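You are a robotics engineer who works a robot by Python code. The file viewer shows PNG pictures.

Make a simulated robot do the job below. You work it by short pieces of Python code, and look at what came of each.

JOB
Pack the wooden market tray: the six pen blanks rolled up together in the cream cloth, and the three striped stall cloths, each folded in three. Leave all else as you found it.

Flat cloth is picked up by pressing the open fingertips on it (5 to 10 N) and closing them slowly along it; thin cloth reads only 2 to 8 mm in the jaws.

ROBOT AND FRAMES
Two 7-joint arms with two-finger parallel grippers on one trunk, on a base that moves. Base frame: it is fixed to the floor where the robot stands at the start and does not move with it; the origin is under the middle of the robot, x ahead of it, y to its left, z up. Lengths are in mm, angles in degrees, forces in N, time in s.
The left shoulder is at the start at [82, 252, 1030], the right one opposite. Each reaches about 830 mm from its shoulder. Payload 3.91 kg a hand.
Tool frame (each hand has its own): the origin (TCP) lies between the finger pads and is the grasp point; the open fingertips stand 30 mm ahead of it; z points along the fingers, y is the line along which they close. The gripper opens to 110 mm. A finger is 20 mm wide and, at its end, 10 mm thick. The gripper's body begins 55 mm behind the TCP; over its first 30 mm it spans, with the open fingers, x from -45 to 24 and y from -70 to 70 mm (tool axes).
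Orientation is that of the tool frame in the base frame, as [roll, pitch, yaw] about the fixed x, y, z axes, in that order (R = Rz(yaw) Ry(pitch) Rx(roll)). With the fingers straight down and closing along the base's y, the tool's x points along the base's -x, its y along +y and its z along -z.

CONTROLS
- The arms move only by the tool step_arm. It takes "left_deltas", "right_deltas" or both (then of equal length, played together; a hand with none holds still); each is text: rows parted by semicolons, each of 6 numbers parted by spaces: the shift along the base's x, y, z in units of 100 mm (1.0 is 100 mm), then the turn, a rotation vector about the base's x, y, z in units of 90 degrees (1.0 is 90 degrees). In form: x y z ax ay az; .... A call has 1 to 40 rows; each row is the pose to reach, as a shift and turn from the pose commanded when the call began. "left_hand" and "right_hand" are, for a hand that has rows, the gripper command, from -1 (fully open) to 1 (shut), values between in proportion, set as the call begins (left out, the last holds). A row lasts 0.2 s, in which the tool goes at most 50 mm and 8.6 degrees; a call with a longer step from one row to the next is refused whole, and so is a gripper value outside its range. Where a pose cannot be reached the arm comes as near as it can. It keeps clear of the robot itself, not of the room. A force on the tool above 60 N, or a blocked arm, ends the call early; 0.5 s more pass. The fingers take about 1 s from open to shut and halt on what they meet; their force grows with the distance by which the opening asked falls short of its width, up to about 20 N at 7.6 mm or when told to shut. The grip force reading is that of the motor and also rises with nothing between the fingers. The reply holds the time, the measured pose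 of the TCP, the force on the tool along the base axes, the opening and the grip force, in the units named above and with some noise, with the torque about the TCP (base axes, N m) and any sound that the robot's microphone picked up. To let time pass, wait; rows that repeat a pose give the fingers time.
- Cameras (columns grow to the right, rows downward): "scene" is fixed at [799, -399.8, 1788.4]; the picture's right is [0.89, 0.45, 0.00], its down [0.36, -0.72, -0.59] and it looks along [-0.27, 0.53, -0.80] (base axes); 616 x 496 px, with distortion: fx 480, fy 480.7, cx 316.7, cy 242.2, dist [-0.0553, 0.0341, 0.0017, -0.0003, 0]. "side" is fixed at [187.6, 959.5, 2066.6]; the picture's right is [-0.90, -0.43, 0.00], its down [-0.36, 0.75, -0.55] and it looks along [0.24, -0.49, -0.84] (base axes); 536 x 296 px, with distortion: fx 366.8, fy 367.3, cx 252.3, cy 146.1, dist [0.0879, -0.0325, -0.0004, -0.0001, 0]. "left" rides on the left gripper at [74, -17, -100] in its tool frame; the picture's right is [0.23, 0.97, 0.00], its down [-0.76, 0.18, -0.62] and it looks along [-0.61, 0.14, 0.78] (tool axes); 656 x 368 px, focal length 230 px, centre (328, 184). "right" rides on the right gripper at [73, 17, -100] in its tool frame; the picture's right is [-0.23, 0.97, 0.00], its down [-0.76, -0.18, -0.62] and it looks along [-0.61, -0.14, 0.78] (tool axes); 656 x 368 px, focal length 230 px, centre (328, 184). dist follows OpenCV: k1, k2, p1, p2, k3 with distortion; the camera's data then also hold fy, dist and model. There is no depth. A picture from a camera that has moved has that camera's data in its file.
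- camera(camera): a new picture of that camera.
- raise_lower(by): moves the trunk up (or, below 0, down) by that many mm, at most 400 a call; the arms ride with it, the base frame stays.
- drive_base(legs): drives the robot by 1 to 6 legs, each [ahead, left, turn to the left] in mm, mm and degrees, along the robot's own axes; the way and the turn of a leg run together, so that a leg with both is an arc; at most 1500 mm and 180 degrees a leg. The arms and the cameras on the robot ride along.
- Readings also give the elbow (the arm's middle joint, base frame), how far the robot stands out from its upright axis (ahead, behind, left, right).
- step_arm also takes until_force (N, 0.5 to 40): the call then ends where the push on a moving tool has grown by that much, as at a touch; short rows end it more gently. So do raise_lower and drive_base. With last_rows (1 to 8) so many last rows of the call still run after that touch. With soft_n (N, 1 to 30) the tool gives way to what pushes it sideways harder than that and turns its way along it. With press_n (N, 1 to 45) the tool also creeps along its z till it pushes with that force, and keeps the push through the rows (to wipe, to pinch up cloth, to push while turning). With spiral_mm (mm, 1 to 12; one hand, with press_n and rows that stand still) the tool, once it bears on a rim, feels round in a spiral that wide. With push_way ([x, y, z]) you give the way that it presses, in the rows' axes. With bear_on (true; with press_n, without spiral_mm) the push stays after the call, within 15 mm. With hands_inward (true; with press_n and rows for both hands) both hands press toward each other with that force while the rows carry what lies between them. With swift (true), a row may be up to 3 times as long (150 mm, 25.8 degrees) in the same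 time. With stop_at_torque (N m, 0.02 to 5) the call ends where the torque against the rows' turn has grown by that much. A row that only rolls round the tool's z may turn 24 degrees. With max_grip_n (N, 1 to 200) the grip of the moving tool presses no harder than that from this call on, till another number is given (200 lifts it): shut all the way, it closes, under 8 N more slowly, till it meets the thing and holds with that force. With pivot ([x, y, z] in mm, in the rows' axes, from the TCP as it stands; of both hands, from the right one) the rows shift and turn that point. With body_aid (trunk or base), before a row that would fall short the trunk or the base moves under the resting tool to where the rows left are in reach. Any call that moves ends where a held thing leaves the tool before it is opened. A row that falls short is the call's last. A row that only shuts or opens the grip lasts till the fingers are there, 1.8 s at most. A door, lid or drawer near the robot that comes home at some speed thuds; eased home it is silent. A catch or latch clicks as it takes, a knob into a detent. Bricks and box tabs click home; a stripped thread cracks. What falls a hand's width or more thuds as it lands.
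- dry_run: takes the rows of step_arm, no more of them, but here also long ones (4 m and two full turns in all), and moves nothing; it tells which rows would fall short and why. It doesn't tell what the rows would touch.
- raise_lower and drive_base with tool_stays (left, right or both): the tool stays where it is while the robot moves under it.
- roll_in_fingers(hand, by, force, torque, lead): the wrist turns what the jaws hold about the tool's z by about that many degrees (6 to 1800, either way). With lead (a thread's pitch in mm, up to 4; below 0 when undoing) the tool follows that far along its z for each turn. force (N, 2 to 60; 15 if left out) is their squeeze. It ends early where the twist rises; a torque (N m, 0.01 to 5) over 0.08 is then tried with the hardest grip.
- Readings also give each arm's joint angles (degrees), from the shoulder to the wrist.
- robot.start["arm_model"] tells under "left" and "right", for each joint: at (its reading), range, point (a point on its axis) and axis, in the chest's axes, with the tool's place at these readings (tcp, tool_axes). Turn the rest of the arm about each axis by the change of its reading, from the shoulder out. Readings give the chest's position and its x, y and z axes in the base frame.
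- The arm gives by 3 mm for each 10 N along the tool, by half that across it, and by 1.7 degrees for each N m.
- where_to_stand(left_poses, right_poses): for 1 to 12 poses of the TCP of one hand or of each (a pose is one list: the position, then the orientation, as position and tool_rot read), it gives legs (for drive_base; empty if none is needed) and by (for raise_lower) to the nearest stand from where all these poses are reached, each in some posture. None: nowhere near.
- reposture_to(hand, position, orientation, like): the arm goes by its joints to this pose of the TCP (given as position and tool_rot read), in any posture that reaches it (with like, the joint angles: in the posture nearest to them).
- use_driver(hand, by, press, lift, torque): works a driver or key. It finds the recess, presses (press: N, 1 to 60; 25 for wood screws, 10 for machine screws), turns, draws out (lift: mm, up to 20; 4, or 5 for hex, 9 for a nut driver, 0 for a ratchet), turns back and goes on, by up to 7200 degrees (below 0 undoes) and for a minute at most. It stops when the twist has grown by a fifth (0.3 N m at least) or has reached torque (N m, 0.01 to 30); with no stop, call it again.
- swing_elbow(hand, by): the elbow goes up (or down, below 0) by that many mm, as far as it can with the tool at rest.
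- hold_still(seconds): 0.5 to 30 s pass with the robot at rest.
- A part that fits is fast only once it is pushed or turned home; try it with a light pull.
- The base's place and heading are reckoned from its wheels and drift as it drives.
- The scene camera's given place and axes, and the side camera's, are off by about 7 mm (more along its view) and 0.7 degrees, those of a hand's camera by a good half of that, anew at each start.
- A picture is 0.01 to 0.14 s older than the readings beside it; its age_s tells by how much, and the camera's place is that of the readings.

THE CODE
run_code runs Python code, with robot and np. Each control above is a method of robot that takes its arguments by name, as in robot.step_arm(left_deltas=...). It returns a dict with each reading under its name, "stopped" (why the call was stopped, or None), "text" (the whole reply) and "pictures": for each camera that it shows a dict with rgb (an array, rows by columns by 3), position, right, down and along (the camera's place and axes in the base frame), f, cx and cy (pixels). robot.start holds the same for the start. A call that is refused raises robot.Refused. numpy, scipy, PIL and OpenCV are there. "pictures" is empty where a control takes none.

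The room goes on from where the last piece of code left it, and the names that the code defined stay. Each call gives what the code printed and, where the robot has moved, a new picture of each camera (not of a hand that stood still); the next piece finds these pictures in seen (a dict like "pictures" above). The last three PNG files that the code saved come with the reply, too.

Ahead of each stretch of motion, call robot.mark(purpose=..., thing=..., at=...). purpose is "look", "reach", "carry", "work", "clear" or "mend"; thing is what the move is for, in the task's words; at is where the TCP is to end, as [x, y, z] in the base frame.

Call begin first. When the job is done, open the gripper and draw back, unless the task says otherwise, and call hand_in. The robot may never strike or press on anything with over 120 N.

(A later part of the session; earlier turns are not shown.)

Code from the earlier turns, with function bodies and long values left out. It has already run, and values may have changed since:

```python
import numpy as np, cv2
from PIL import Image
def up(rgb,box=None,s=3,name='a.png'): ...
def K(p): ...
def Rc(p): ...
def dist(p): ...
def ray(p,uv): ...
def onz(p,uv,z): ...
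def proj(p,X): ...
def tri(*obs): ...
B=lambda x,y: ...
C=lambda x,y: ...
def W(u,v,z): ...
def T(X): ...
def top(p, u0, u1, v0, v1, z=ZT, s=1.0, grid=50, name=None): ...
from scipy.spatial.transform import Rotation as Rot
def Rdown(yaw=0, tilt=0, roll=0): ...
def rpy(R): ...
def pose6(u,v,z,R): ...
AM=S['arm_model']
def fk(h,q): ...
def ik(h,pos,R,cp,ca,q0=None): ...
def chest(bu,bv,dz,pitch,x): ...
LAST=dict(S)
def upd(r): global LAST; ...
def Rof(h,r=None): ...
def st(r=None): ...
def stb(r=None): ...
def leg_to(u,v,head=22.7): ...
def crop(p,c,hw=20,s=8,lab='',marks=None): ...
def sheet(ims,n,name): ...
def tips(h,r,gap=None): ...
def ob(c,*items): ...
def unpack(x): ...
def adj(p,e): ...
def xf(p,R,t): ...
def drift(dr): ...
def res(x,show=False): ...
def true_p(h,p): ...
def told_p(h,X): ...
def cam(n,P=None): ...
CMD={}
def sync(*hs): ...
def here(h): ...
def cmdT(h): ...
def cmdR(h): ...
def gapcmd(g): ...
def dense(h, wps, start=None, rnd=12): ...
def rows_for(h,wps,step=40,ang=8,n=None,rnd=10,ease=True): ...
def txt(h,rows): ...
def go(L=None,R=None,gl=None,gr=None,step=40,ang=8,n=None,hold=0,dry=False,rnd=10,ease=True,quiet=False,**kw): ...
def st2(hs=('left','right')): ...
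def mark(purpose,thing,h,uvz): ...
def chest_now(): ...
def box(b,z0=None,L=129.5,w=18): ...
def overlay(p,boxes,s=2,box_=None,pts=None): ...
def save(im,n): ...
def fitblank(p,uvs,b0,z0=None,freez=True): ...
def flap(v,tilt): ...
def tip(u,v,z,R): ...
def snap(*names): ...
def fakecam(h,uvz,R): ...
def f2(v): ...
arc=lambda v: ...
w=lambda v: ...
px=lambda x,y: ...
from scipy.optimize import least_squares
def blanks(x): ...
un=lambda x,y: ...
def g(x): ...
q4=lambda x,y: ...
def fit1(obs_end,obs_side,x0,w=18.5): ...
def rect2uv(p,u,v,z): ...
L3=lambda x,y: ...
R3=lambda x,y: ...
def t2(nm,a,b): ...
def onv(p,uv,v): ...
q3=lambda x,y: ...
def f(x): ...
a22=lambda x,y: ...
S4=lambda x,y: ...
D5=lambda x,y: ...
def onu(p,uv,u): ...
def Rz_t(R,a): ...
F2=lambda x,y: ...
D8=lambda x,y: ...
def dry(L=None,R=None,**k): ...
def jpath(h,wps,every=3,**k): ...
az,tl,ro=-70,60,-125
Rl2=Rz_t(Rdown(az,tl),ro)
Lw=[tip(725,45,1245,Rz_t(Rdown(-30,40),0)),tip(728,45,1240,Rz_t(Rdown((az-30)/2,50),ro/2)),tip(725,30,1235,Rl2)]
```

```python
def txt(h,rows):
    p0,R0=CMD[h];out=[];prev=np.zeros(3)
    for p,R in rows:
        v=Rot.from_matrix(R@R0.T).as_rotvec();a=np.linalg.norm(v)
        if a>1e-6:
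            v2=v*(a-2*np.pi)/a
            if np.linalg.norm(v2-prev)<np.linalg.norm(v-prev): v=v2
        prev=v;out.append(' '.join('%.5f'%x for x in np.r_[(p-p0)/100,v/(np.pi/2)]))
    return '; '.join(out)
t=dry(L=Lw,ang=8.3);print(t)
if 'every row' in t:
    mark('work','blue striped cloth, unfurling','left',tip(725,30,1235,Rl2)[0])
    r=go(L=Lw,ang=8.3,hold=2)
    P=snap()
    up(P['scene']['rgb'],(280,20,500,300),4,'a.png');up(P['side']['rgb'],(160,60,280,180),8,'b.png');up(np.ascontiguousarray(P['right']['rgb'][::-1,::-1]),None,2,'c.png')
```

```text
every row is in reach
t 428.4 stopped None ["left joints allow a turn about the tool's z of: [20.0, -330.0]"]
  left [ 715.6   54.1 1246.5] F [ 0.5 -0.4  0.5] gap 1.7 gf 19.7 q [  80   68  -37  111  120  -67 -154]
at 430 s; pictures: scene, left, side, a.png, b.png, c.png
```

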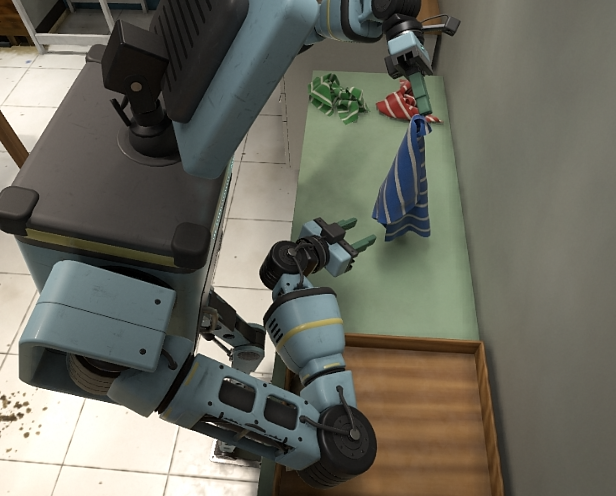

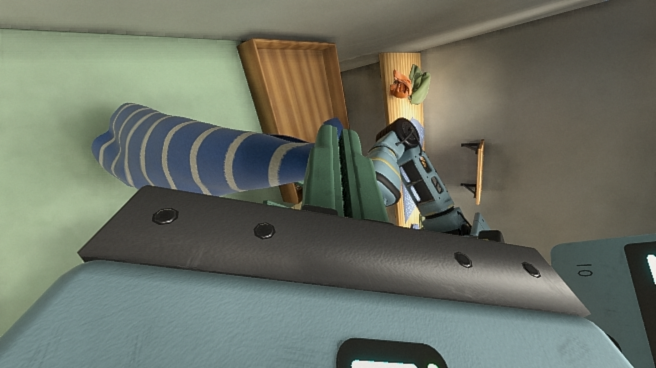

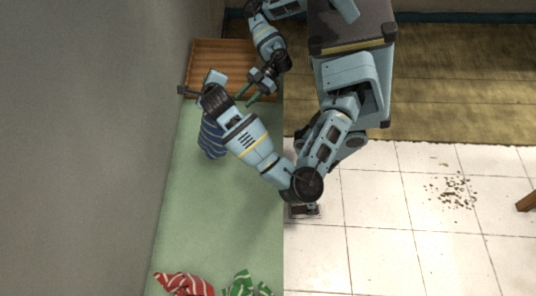

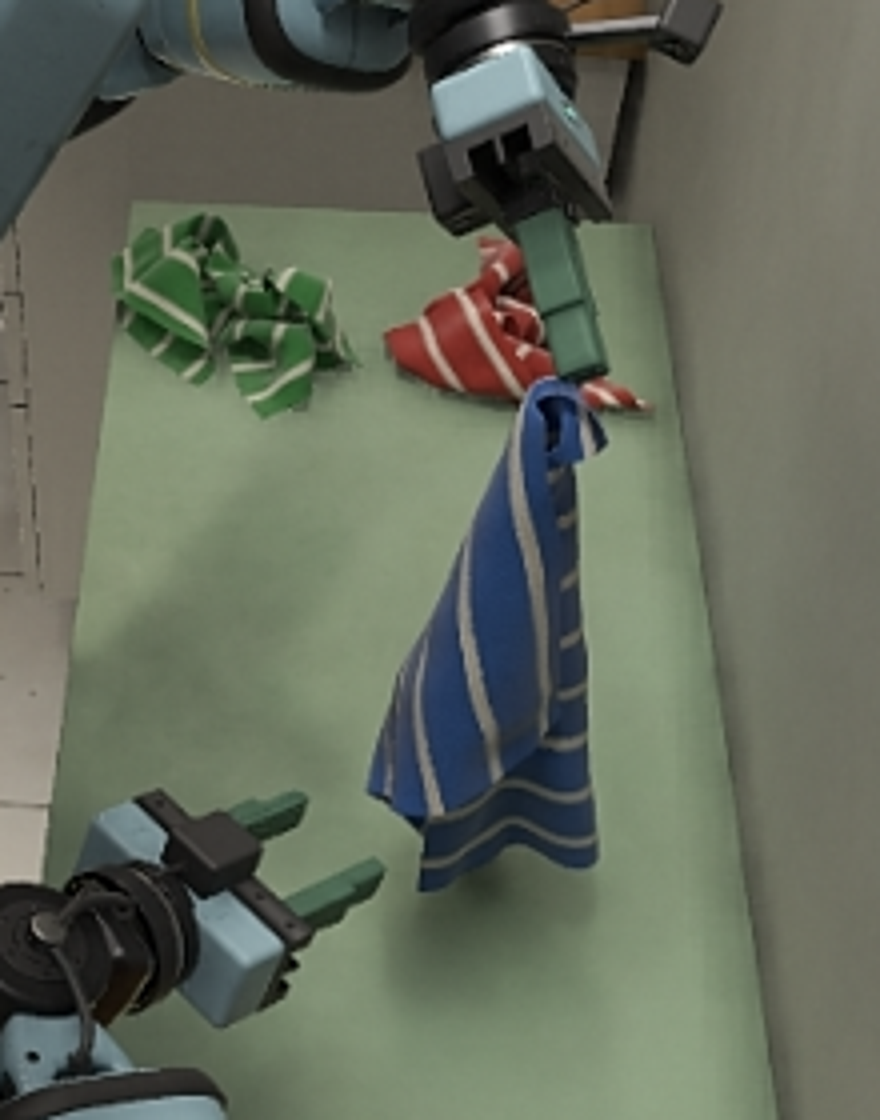

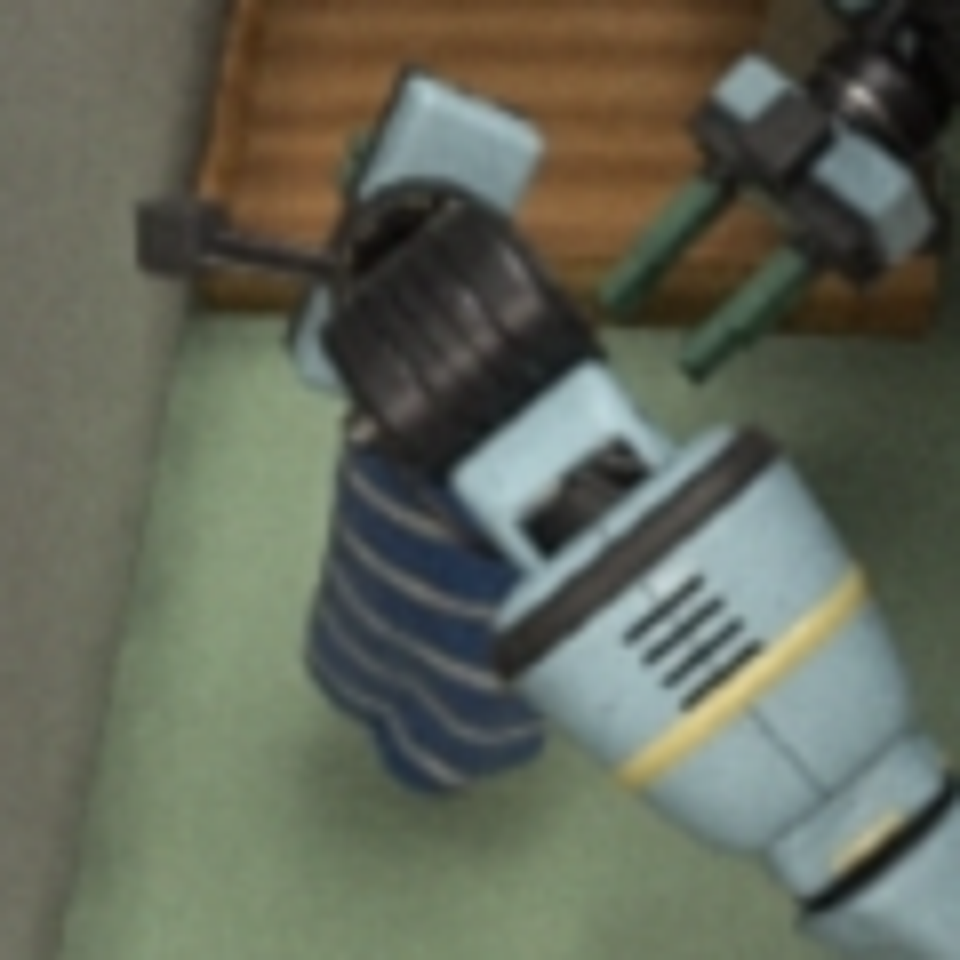

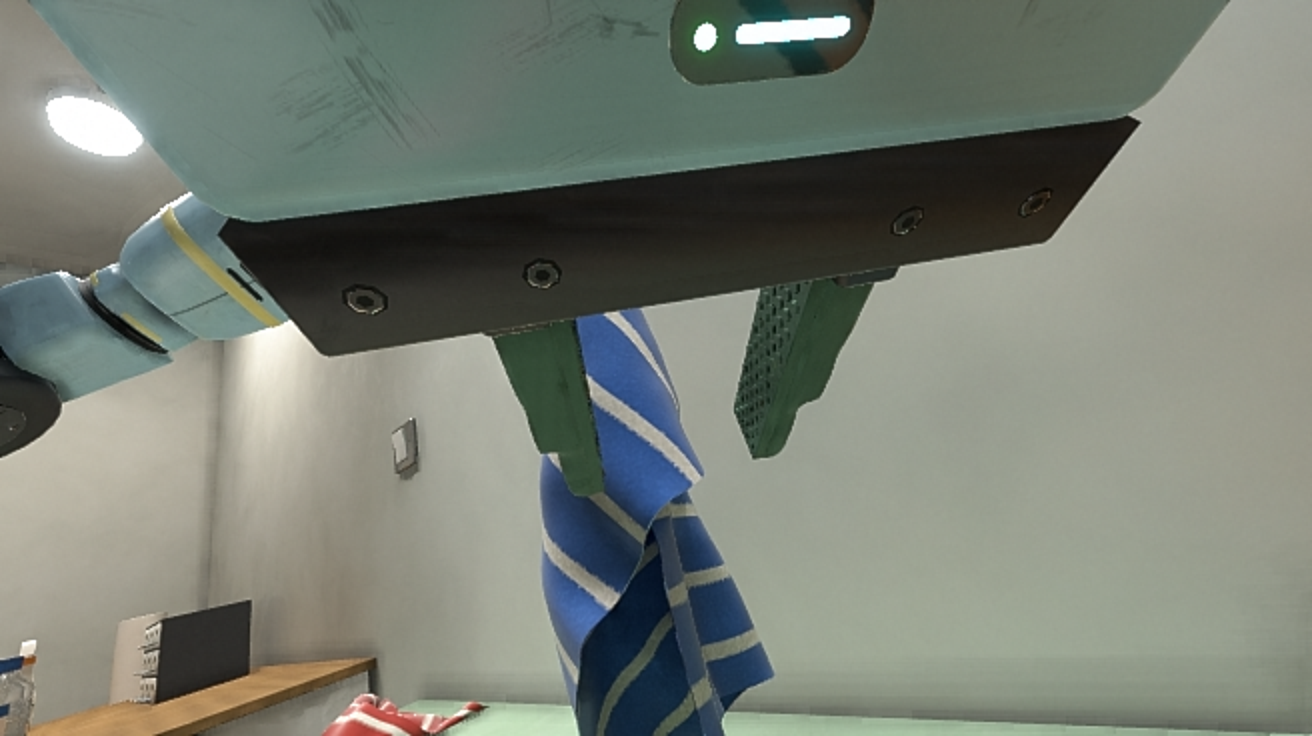

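```python
csn=cam('scene',P);cs=cam('side',P);cl=cam('left',P);cr=cam('right',P)
fl=np.ascontiguousarray(P['right']['rgb'][::-1,::-1])
sheet([np.array(Image.fromarray(fl).crop((260,150,400,368)).resize((700,1090),Image.BICUBIC)),np.array(Image.fromarray(P['scene']['rgb']).crop((365,140,435,249)).resize((700,1090),Image.BICUBIC))],2,'a.png')
A=W(725,30,1232)
for nm,a,b in [('s2 end',(697,478),(497,778)),('s3 end',(643,540),(438,815)),('s4 end',(615,605),(385,793)),('s1 end',(679,412),(543,735)),('D',(773,676),(597,865))]:
    X,e=tri((cr,F2(*a)),(csn,S4(*b)));print(nm,T(X).round(0),np.round(e,1),round(np.linalg.norm(X-A)))
```

```text
s2 end [ 717.  -24. 1006.] [0.4 0.4] 233
s3 end [684. -21. 979.] [8.9 8.9] 261
s4 end [663.  -4. 962.] [1.8 1.8] 279
s1 end [ 733.  -18. 1042.] [5.1 5.1] 196
D [794.  11. 888.] [1.2 1.2] 351
at 430 s; pictures: a.png
```

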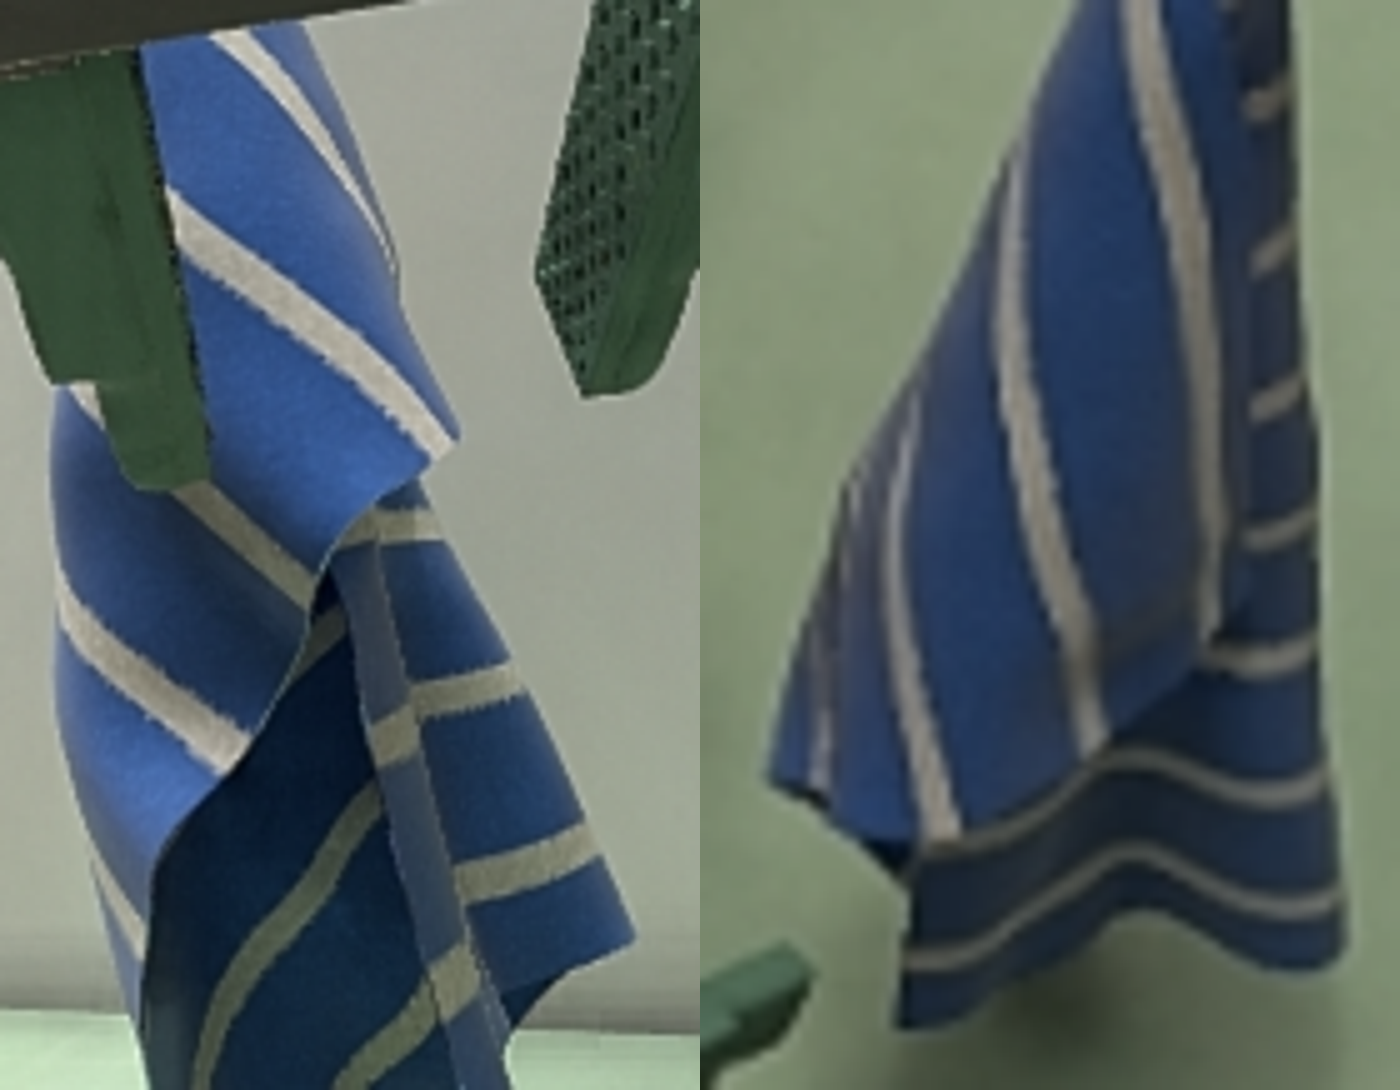

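```python
Rr=Rdown(50,72)
r=go(L=[tip(725,30,1290,Rl2)],R=[tip(645,-80,975,Rr)],n=5,hold=3)
P=snap()
fl=np.ascontiguousarray(P['right']['rgb'][::-1,::-1])
sheet([np.array(Image.fromarray(fl).crop((260,150,400,368)).resize((700,1090),Image.BICUBIC)),np.array(Image.fromarray(P['scene']['rgb']).crop((365,130,435,239)).resize((700,1090),Image.BICUBIC))],2,'a.png')
```

```text
t 431.6 stopped None ["left joints allow a turn about the tool's z of: [30.0, -330.0]", "right joints allow a turn about the tool's z of: [170.0, -160.0]"]
  left [ 715.1   54.6 1301.7] F [ 0.3 -0.7  0.3] gap 1.7 gf 20.2 q [  89   64  -37  107  121  -73 -148]
  right [ 626.2 -101.4  984.4] F [ 0.9  0.5 -0.3] gap 45.6 gf 0.0 q [  74   21 -101  125  -15  -59   79]
at 432 s; pictures: scene, right, left, side, a.png
```

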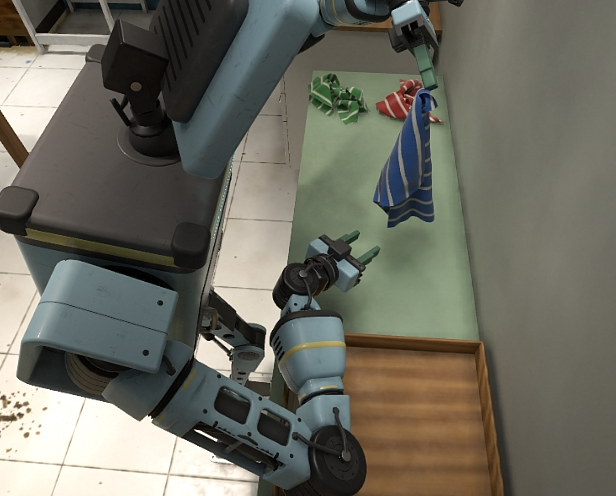

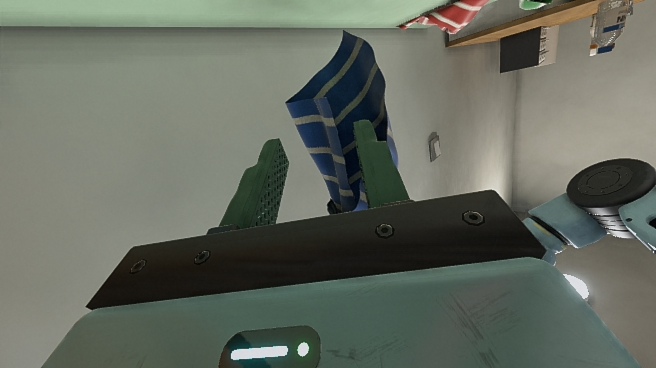

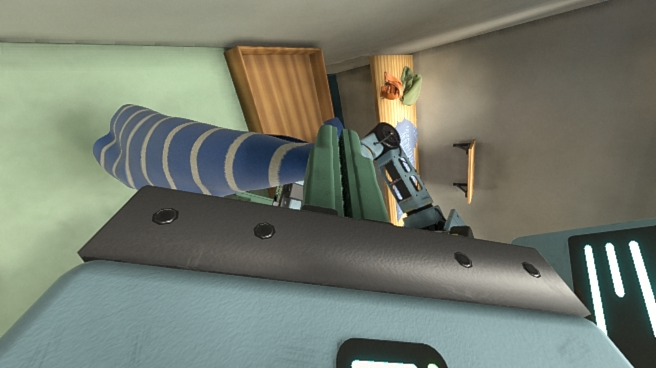

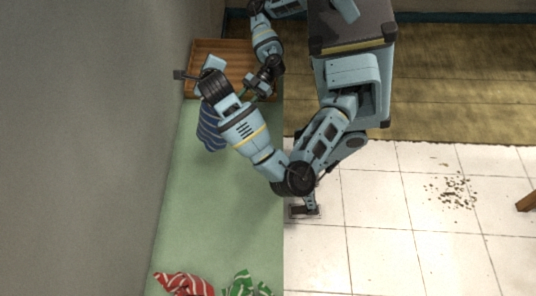

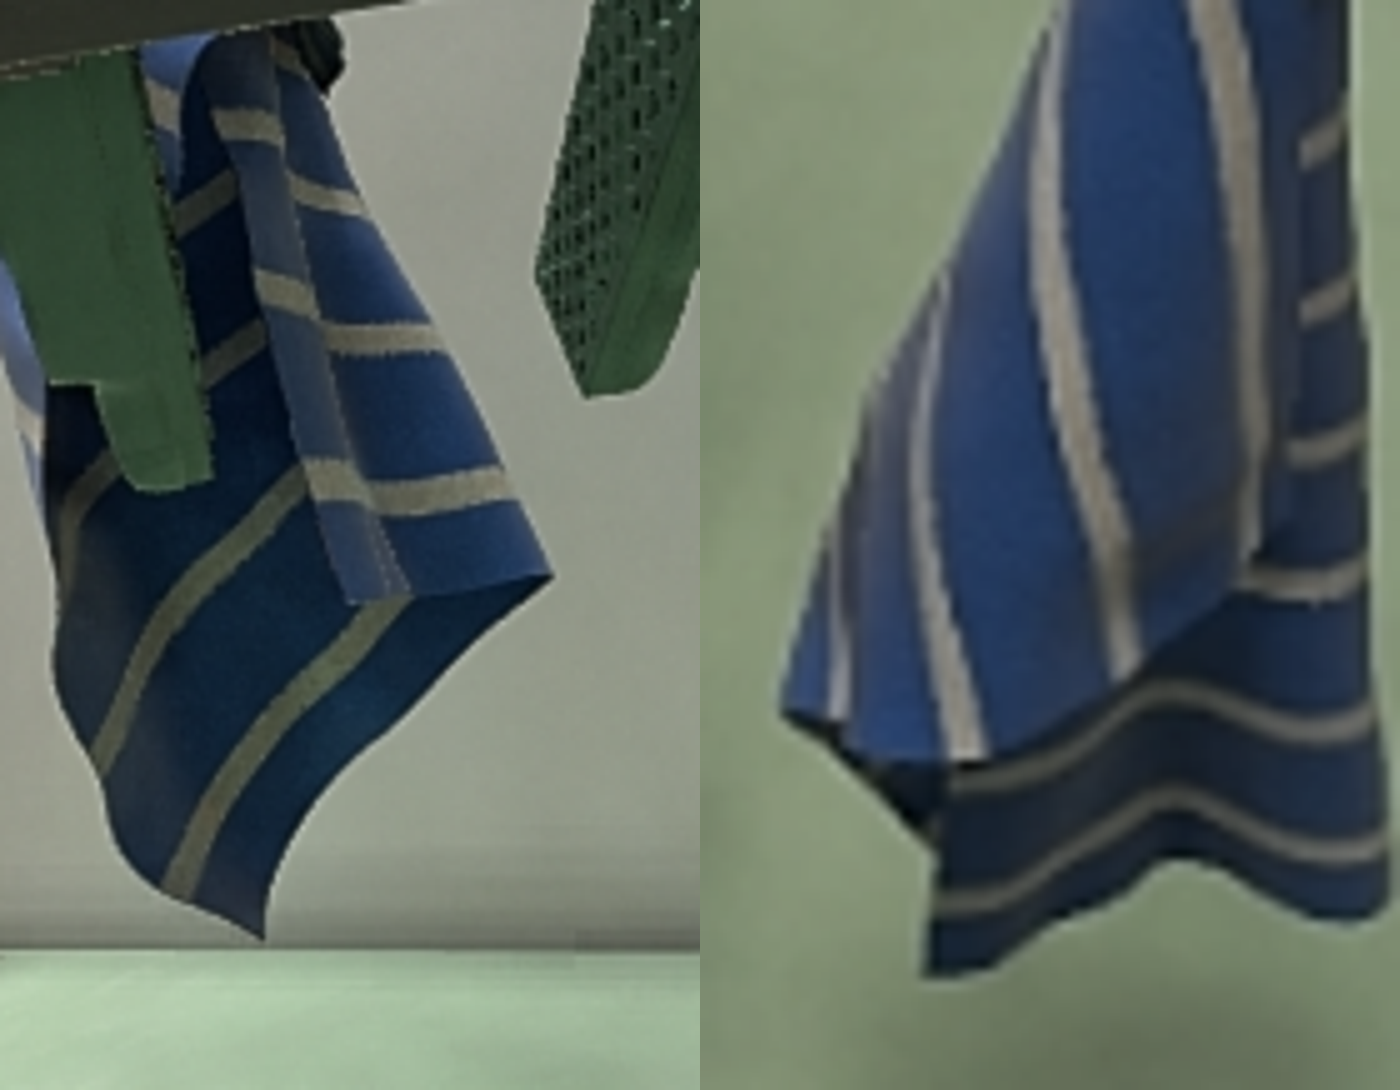

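```python
csn=cam('scene',P);cr=cam('right',P)
RF=lambda x,y:(656-(260+x/5),368-(150+y/5));SF=lambda x,y:(365+(x-700)/10,130+y/10)
A=W(725,30,1287)
for nm,a,b in [('D',(347,602),(925,975)),('ridge',(410,597),(1000,968)),('valley',(440,595),(1175,860)),('c1',(552,575),(1385,900)),('s9 edge',(308,478),(935,902)),('s8 edge',(258,283),(948,772))]:
    X,e=tri((cr,RF(*a)),(csn,SF(*b)));print(nm,T(X).round(0),np.round(e,1),round(np.linalg.norm(X-A)))
print(T(cr['position']).round(0))
# check of the scene camera against the right fingertips
tp=tips('right',LAST)
Image.fromarray(overlay(csn,[],s=8,box_=(330,220,400,280),pts=tp)).save('a.png')
```

```text
D [689. -18. 949.] [1.1 1.1] 343
ridge [706. -15. 948.] [2.5 2.5] 343
valley [748.  17. 947.] [4.9 4.9] 341
c1 [794.  15. 943.] [1.8 1.8] 351
s9 edge [688. -15. 972.] [1. 1.] 321
s8 edge [ 687.  -12. 1012.] [2. 2.] 281
[ 535. -177.  950.]
at 432 s; pictures: a.png
```

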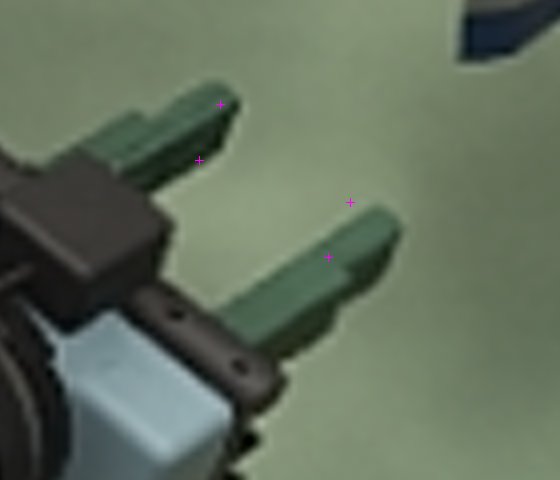

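```python
Rr=Rdown(32,74)
Rw=[tip(665,-36,972,Rr),tip(709,-13,963,Rr)]
t=dry(R=Rw,step=22);print(t)
if 'every row' in t:
    mark('reach','blue striped cloth, second corner','right',tip(709,-13,963,Rr)[0])
    r=go(R=Rw,step=22,gr=40)
    P1=snap('right','scene')
    fl=np.ascontiguousarray(P1['right']['rgb'][::-1,::-1])
    sheet([np.array(Image.fromarray(fl).crop((240,150,420,330)).resize((720,720),Image.BICUBIC)),np.array(Image.fromarray(P1['scene']['rgb']).crop((350,170,440,260)).resize((720,720),Image.BICUBIC))],2,'a.png')
```

```text
every row is in reach
t 433.3 stopped None ["right joints allow a turn about the tool's z of: [120.0, -130.0]"]
  right [684.3 -27.9 970.3] F [ 0.7  0.9 -0.5] gap 40.5 gf 0.1 q [ 69   2 -96 102 -19 -72  83]
at 433 s; pictures: scene, right, side, a.png
```

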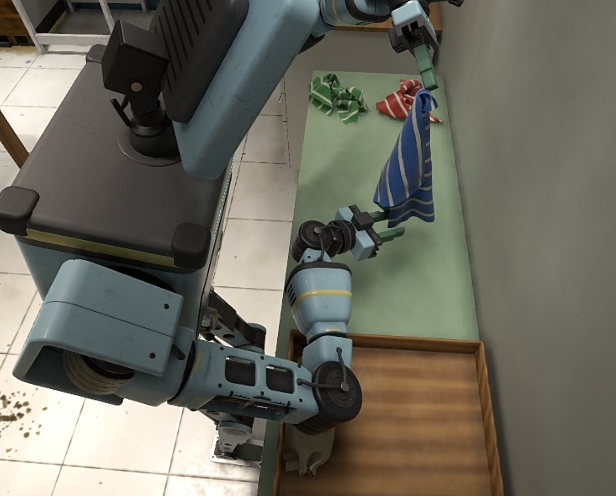

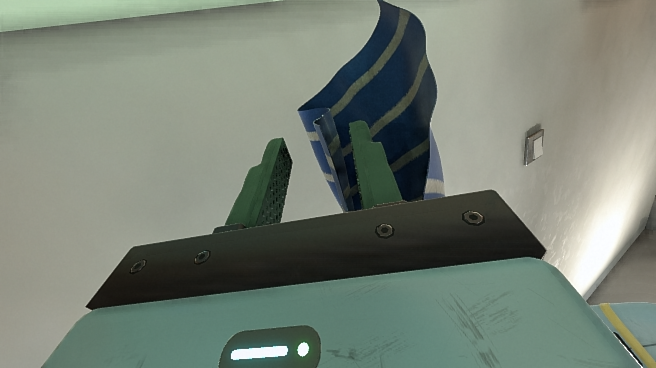

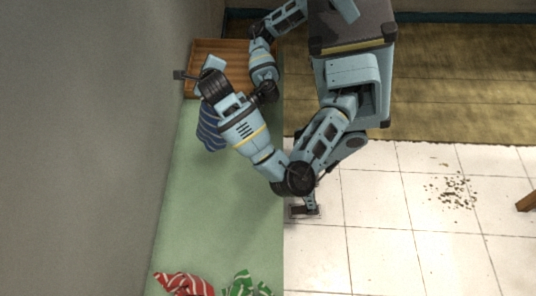

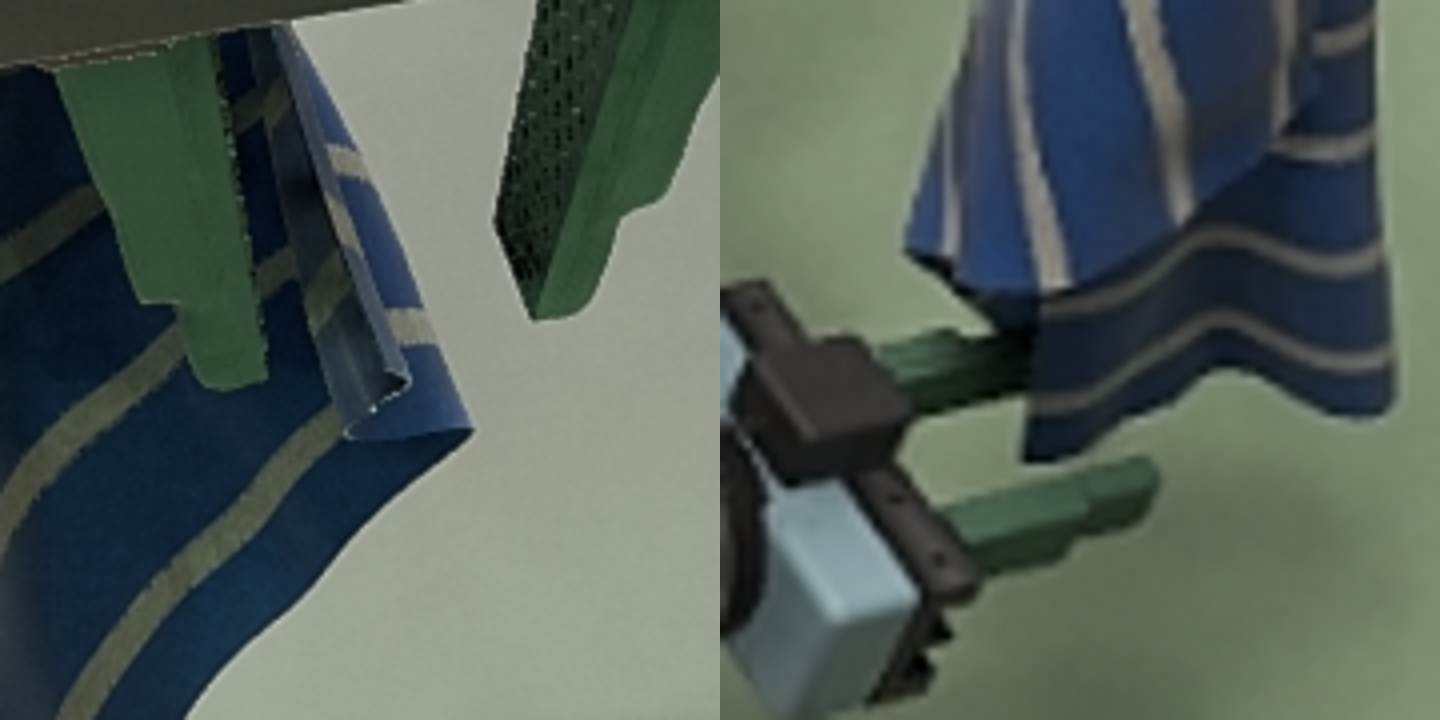

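```python
r=go(R=[],gr=0,n=4,max_grip_n=20)
RLh=Rdown(0,15);RRh=Rdown(90,0,-10)
print(T(RRh[:,2]).round(2))
Lw=[tip(740,60,1240,Rz_t(Rdown(-50,45),-70)),tip(770,110,1170,Rz_t(Rdown(-25,30),-20)),tip(795,150,1095,RLh)]
Rw=[tip(735,-55,990,Rdown(45,55)),tip(770,-115,1040,Rdown(68,28)),tip(795,-160,1095,RRh)]
N=26
rl=rows_for('left',Lw,n=N,ang=8.3);rr=rows_for('right',Rw,n=len(rl))
print(len(rl),[round(np.linalg.norm(a[0]+30*a[1][:,2]-b[0]-30*b[1][:,2])) for a,b in zip(rl,rr)])
print(dry(L=Lw,R=Rw,n=N,ang=8.3))
```

```text
t 434.6 stopped None ["right joints allow a turn about the tool's z of: [120.0, -130.0]"]
  right [684.5 -28.2 970.8] F [ 0.7  0.8 -0.4] gap 1.9 gf 20.5 q [ 69   2 -96 103 -19 -72  83]
[ 0.17 -0.   -0.98]
26 [332, 325, 317, 310, 303, 297, 291, 285, 279, 274, 270, 267, 264, 263, 263, 264, 265, 266, 269, 272, 276, 282, 289, 298, 307, 312]
every row is in reach
at 435 s; pictures: scene, right, side
```

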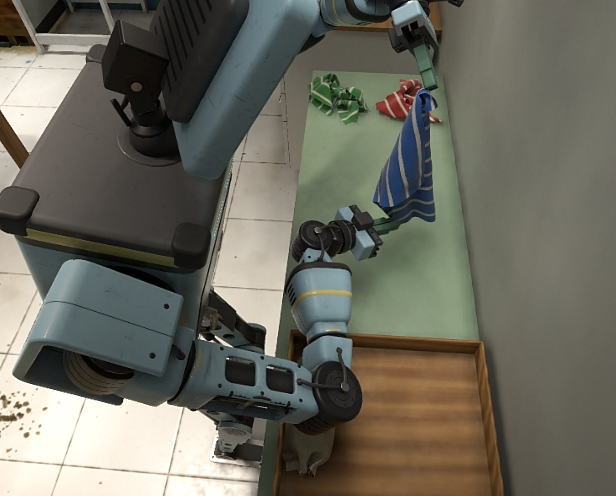

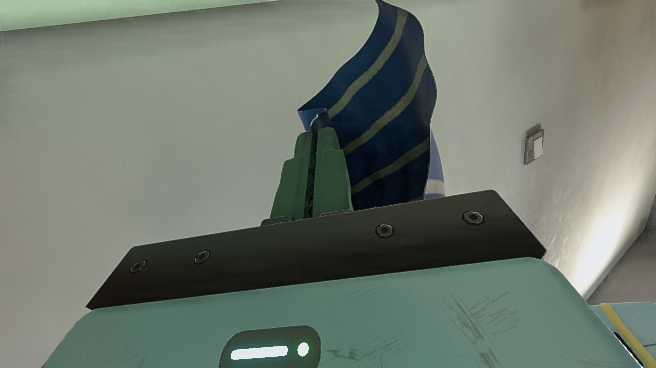

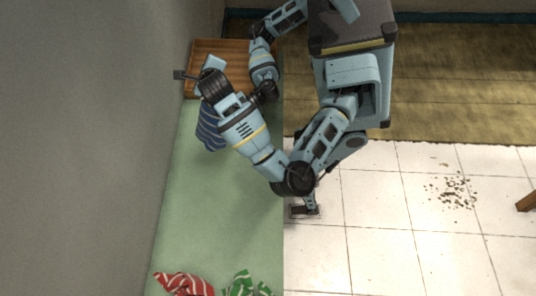

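```python
mark('work','blue striped cloth, spread out','left',tip(795,150,1095,RLh)[0])
r=go(L=Lw,R=Rw,n=N,ang=8.3)
P=snap()
up(P['scene']['rgb'],(280,60,500,340),4,'a.png');up(P['side']['rgb'],(150,60,290,220),6,'b.png');sheet([P['right']['rgb'],P['left']['rgb']],2,'c.png')
```

```text
t 440.2 stopped None ["left joints allow a turn about the tool's z of: [210.0, -130.0]", "right joints allow a turn about the tool's z of: [190.0, -150.0]"]
  left [ 786.9  150.2 1120.1] F [ 0.2 -0.6  0.4] gap 1.7 gf 20.3 q [ 97  58 -66 100  79 -97  39]
  right [ 790.  -159.6 1124. ] F [-0.2  0.7  0. ] gap 1.9 gf 20.0 q [118   4 -94  75  93 -87 -18]
at 442 s; pictures: scene, right, left, side, a.png, b.png, c.png
```

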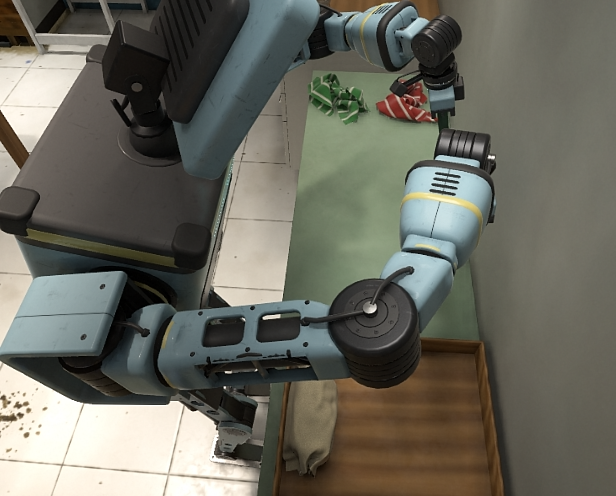

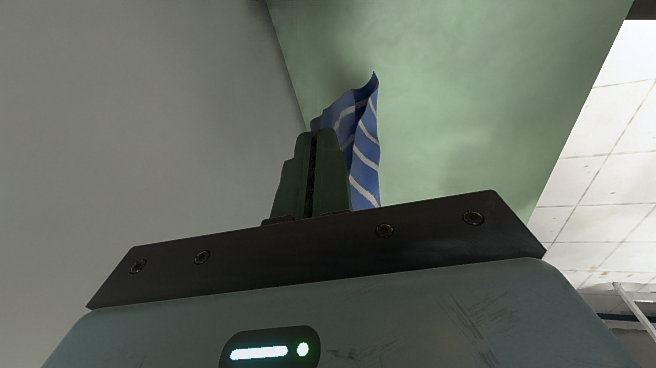

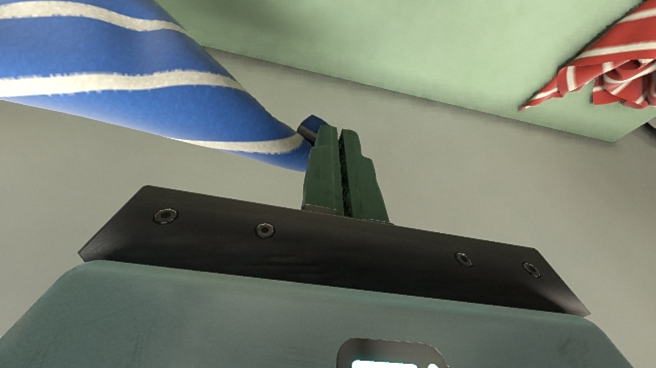

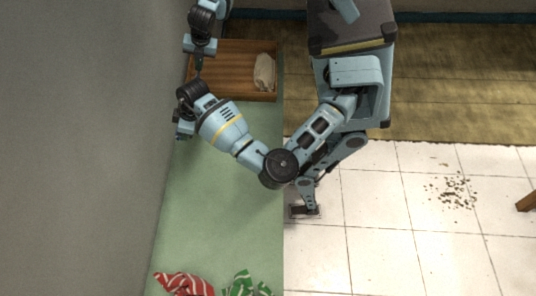

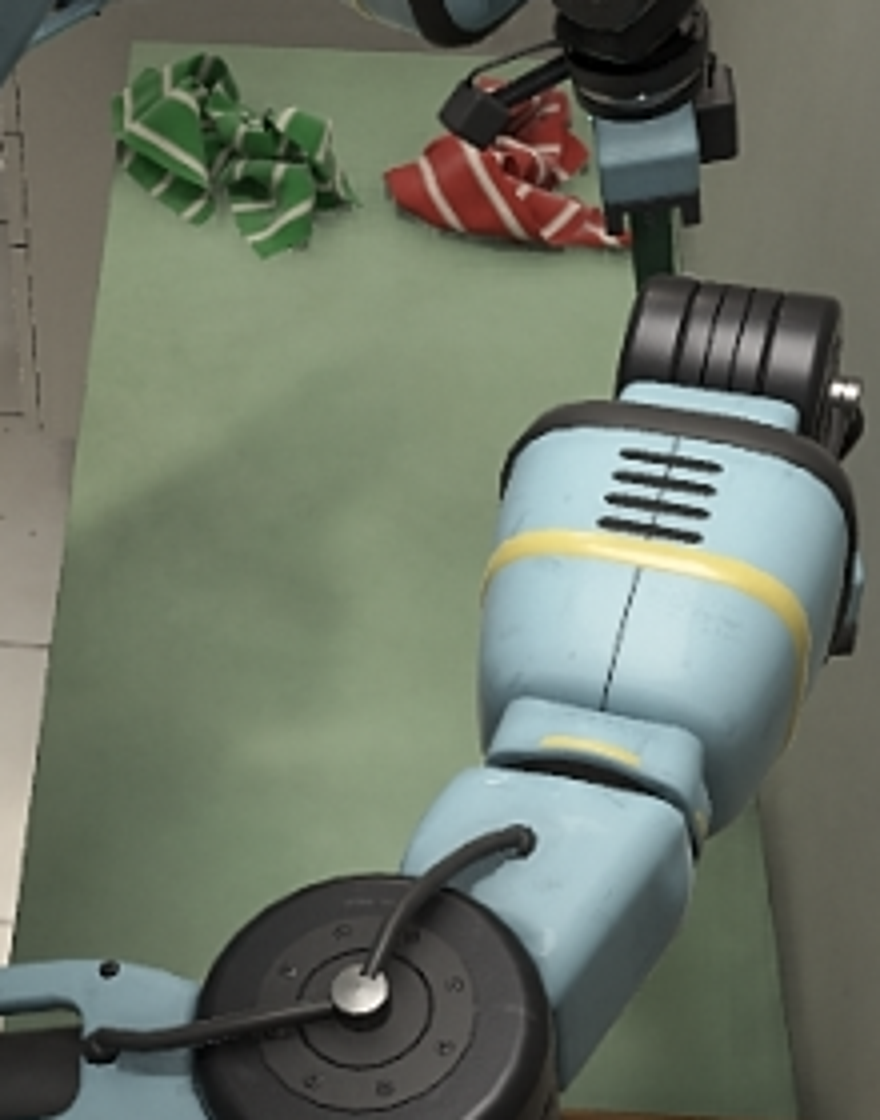

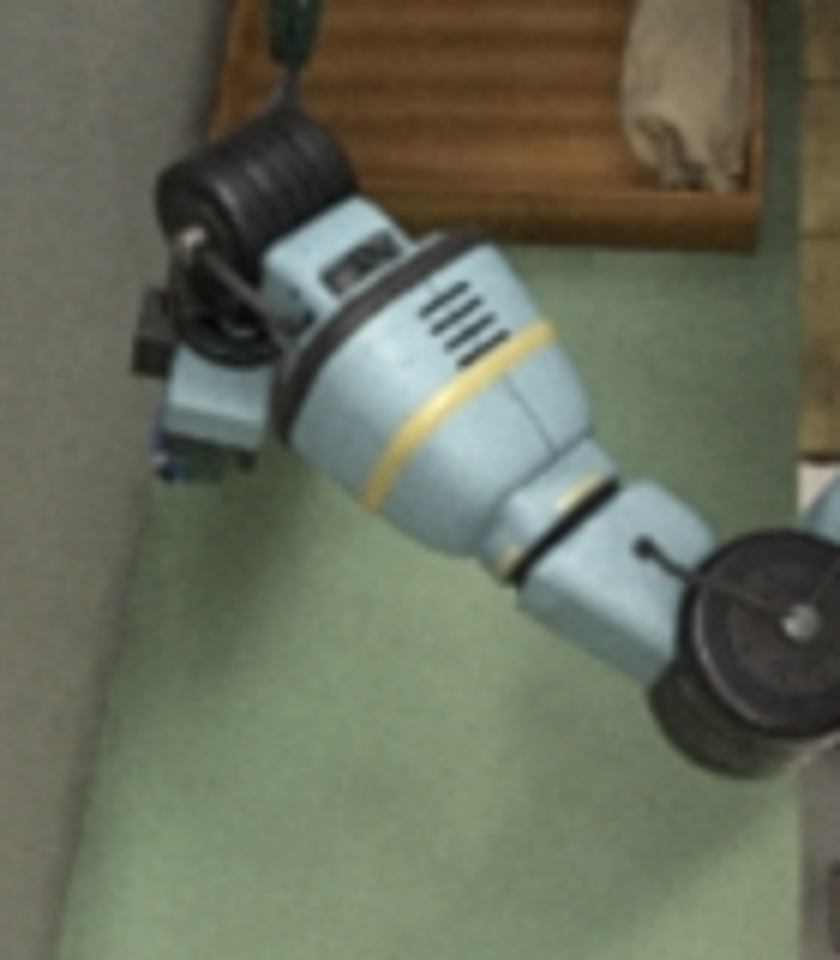

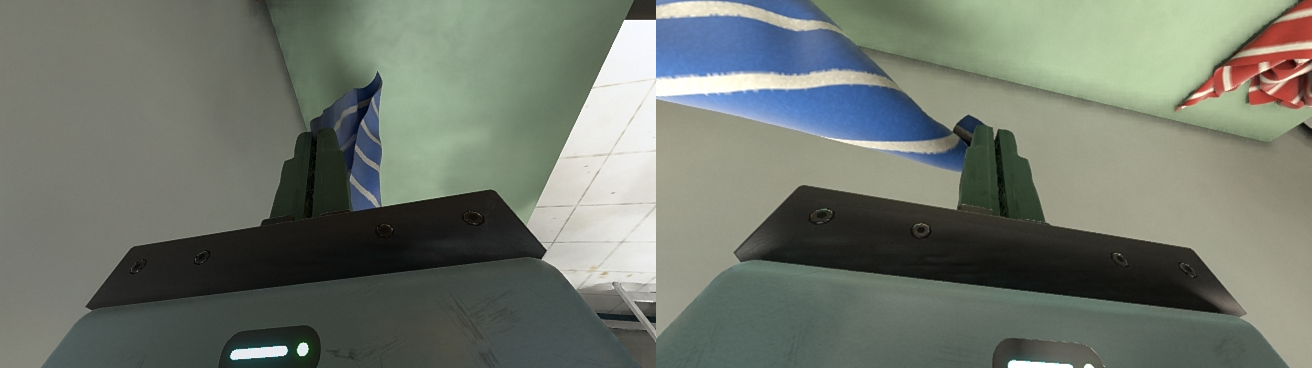

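```python
up(np.ascontiguousarray(P['left']['rgb'][::-1,::-1]),(250,150,656,368),3.5,'a.png');up(np.ascontiguousarray(P['right']['rgb'][::-1,::-1]),(240,140,420,320),6,'b.png')
cr=cam('right',P);cl=cam('left',P);print(T(cr['position']).round(),T(cl['position']).round())
for v in(-170,-120,-60): print(onv(cr,(374,70),v).round())
```

```text
[ 752. -228. 1220.] [ 698.  130. 1196.]
[ 761. -170.  996.]
[ 768. -120.  805.]
[777. -60. 575.]
at 442 s; pictures: a.png, b.png
```

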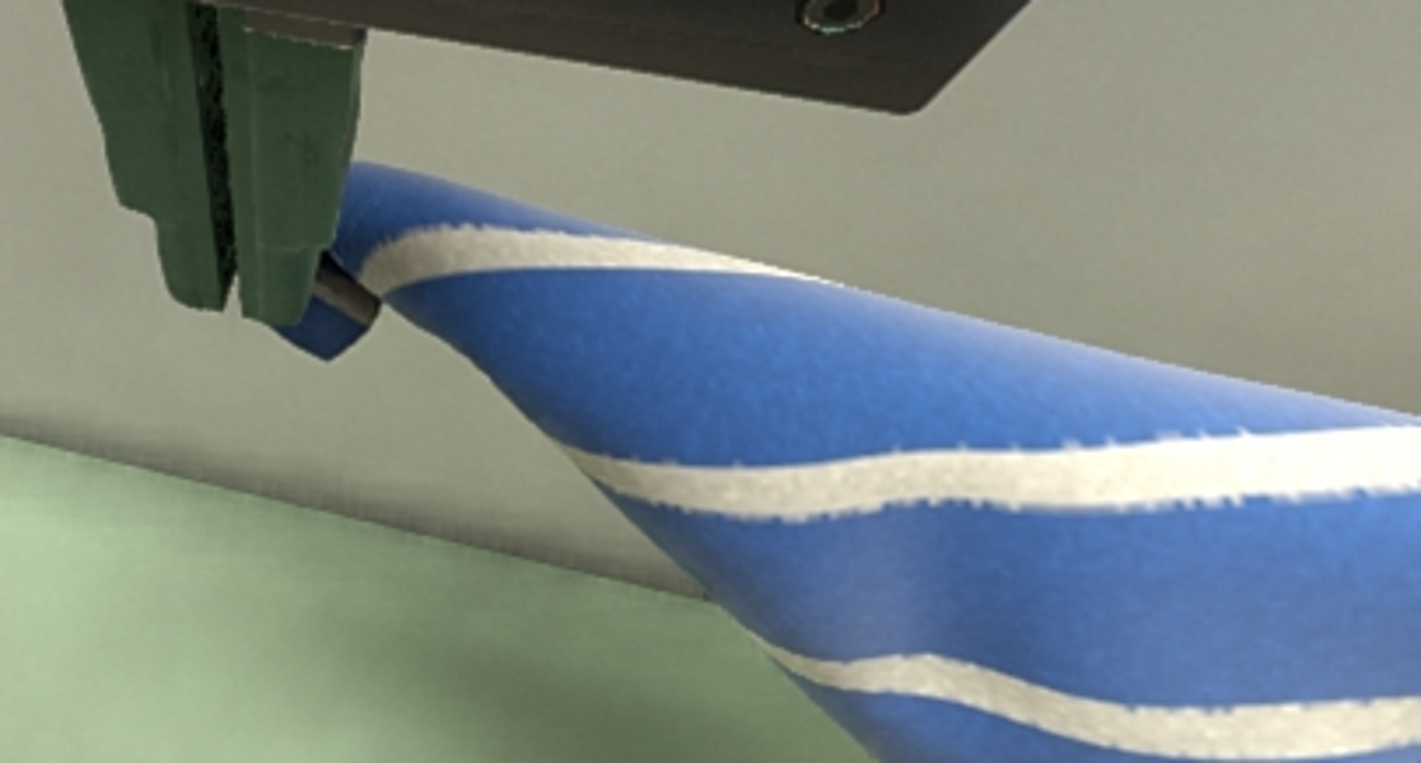

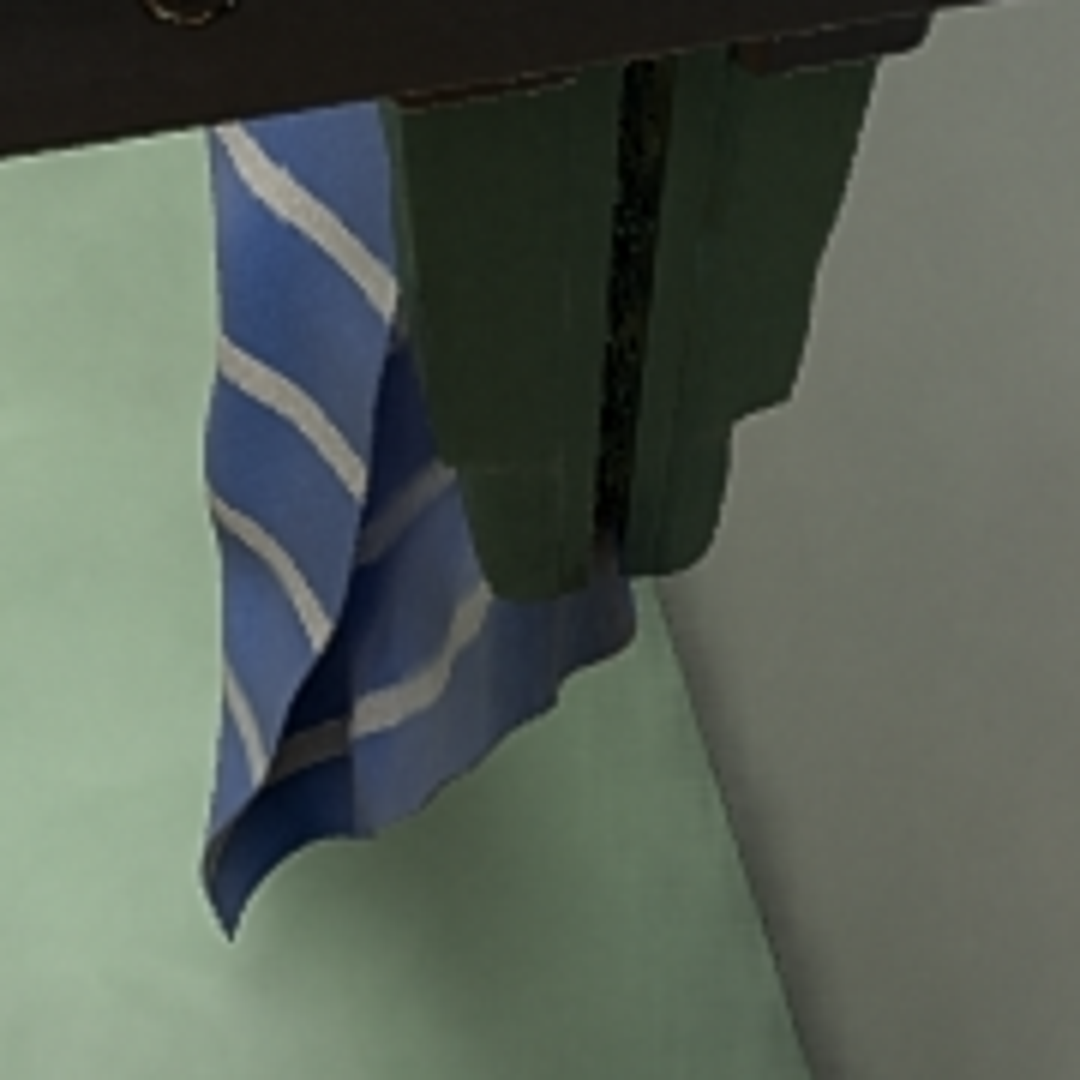

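```python
RLu=Rdown(0,85)
Lw=[tip(800,150,1110,RLu)];Rw=[tip(800,-160,1095,RRh)]
t=dry(L=Lw,R=Rw,ang=8.4);print(t)
if 'every row' in t:
    mark('mend','blue striped cloth, caught panel','left',tip(800,150,1110,RLu)[0])
    r=go(L=Lw,R=Rw,ang=8.4,hold=2)
    P=snap()
    up(np.ascontiguousarray(P['left']['rgb'][::-1,::-1]),None,2,'a.png');up(np.ascontiguousarray(P['right']['rgb'][::-1,::-1]),(240,140,420,320),5,'b.png');up(P['side']['rgb'],(150,40,290,200),6,'c.png')
```

```text
every row is in reach
t 444.5 stopped None ["left joints allow a turn about the tool's z of: [280.0, -80.0]", "right joints allow a turn about the tool's z of: [190.0, -150.0]"]
  left [ 769.3  150.2 1108.9] F [ 0.1 -0.3  0.5] gap 1.7 gf 19.4 q [ 66  79 -68 132 -16 -53  96]
  right [ 794.5 -160.1 1124.1] F [0.2 0.7 0. ] gap 1.9 gf 20.0 q [118   4 -93  74  93 -88 -19]
at 445 s; pictures: scene, right, left, side, a.png, b.png, c.png
```

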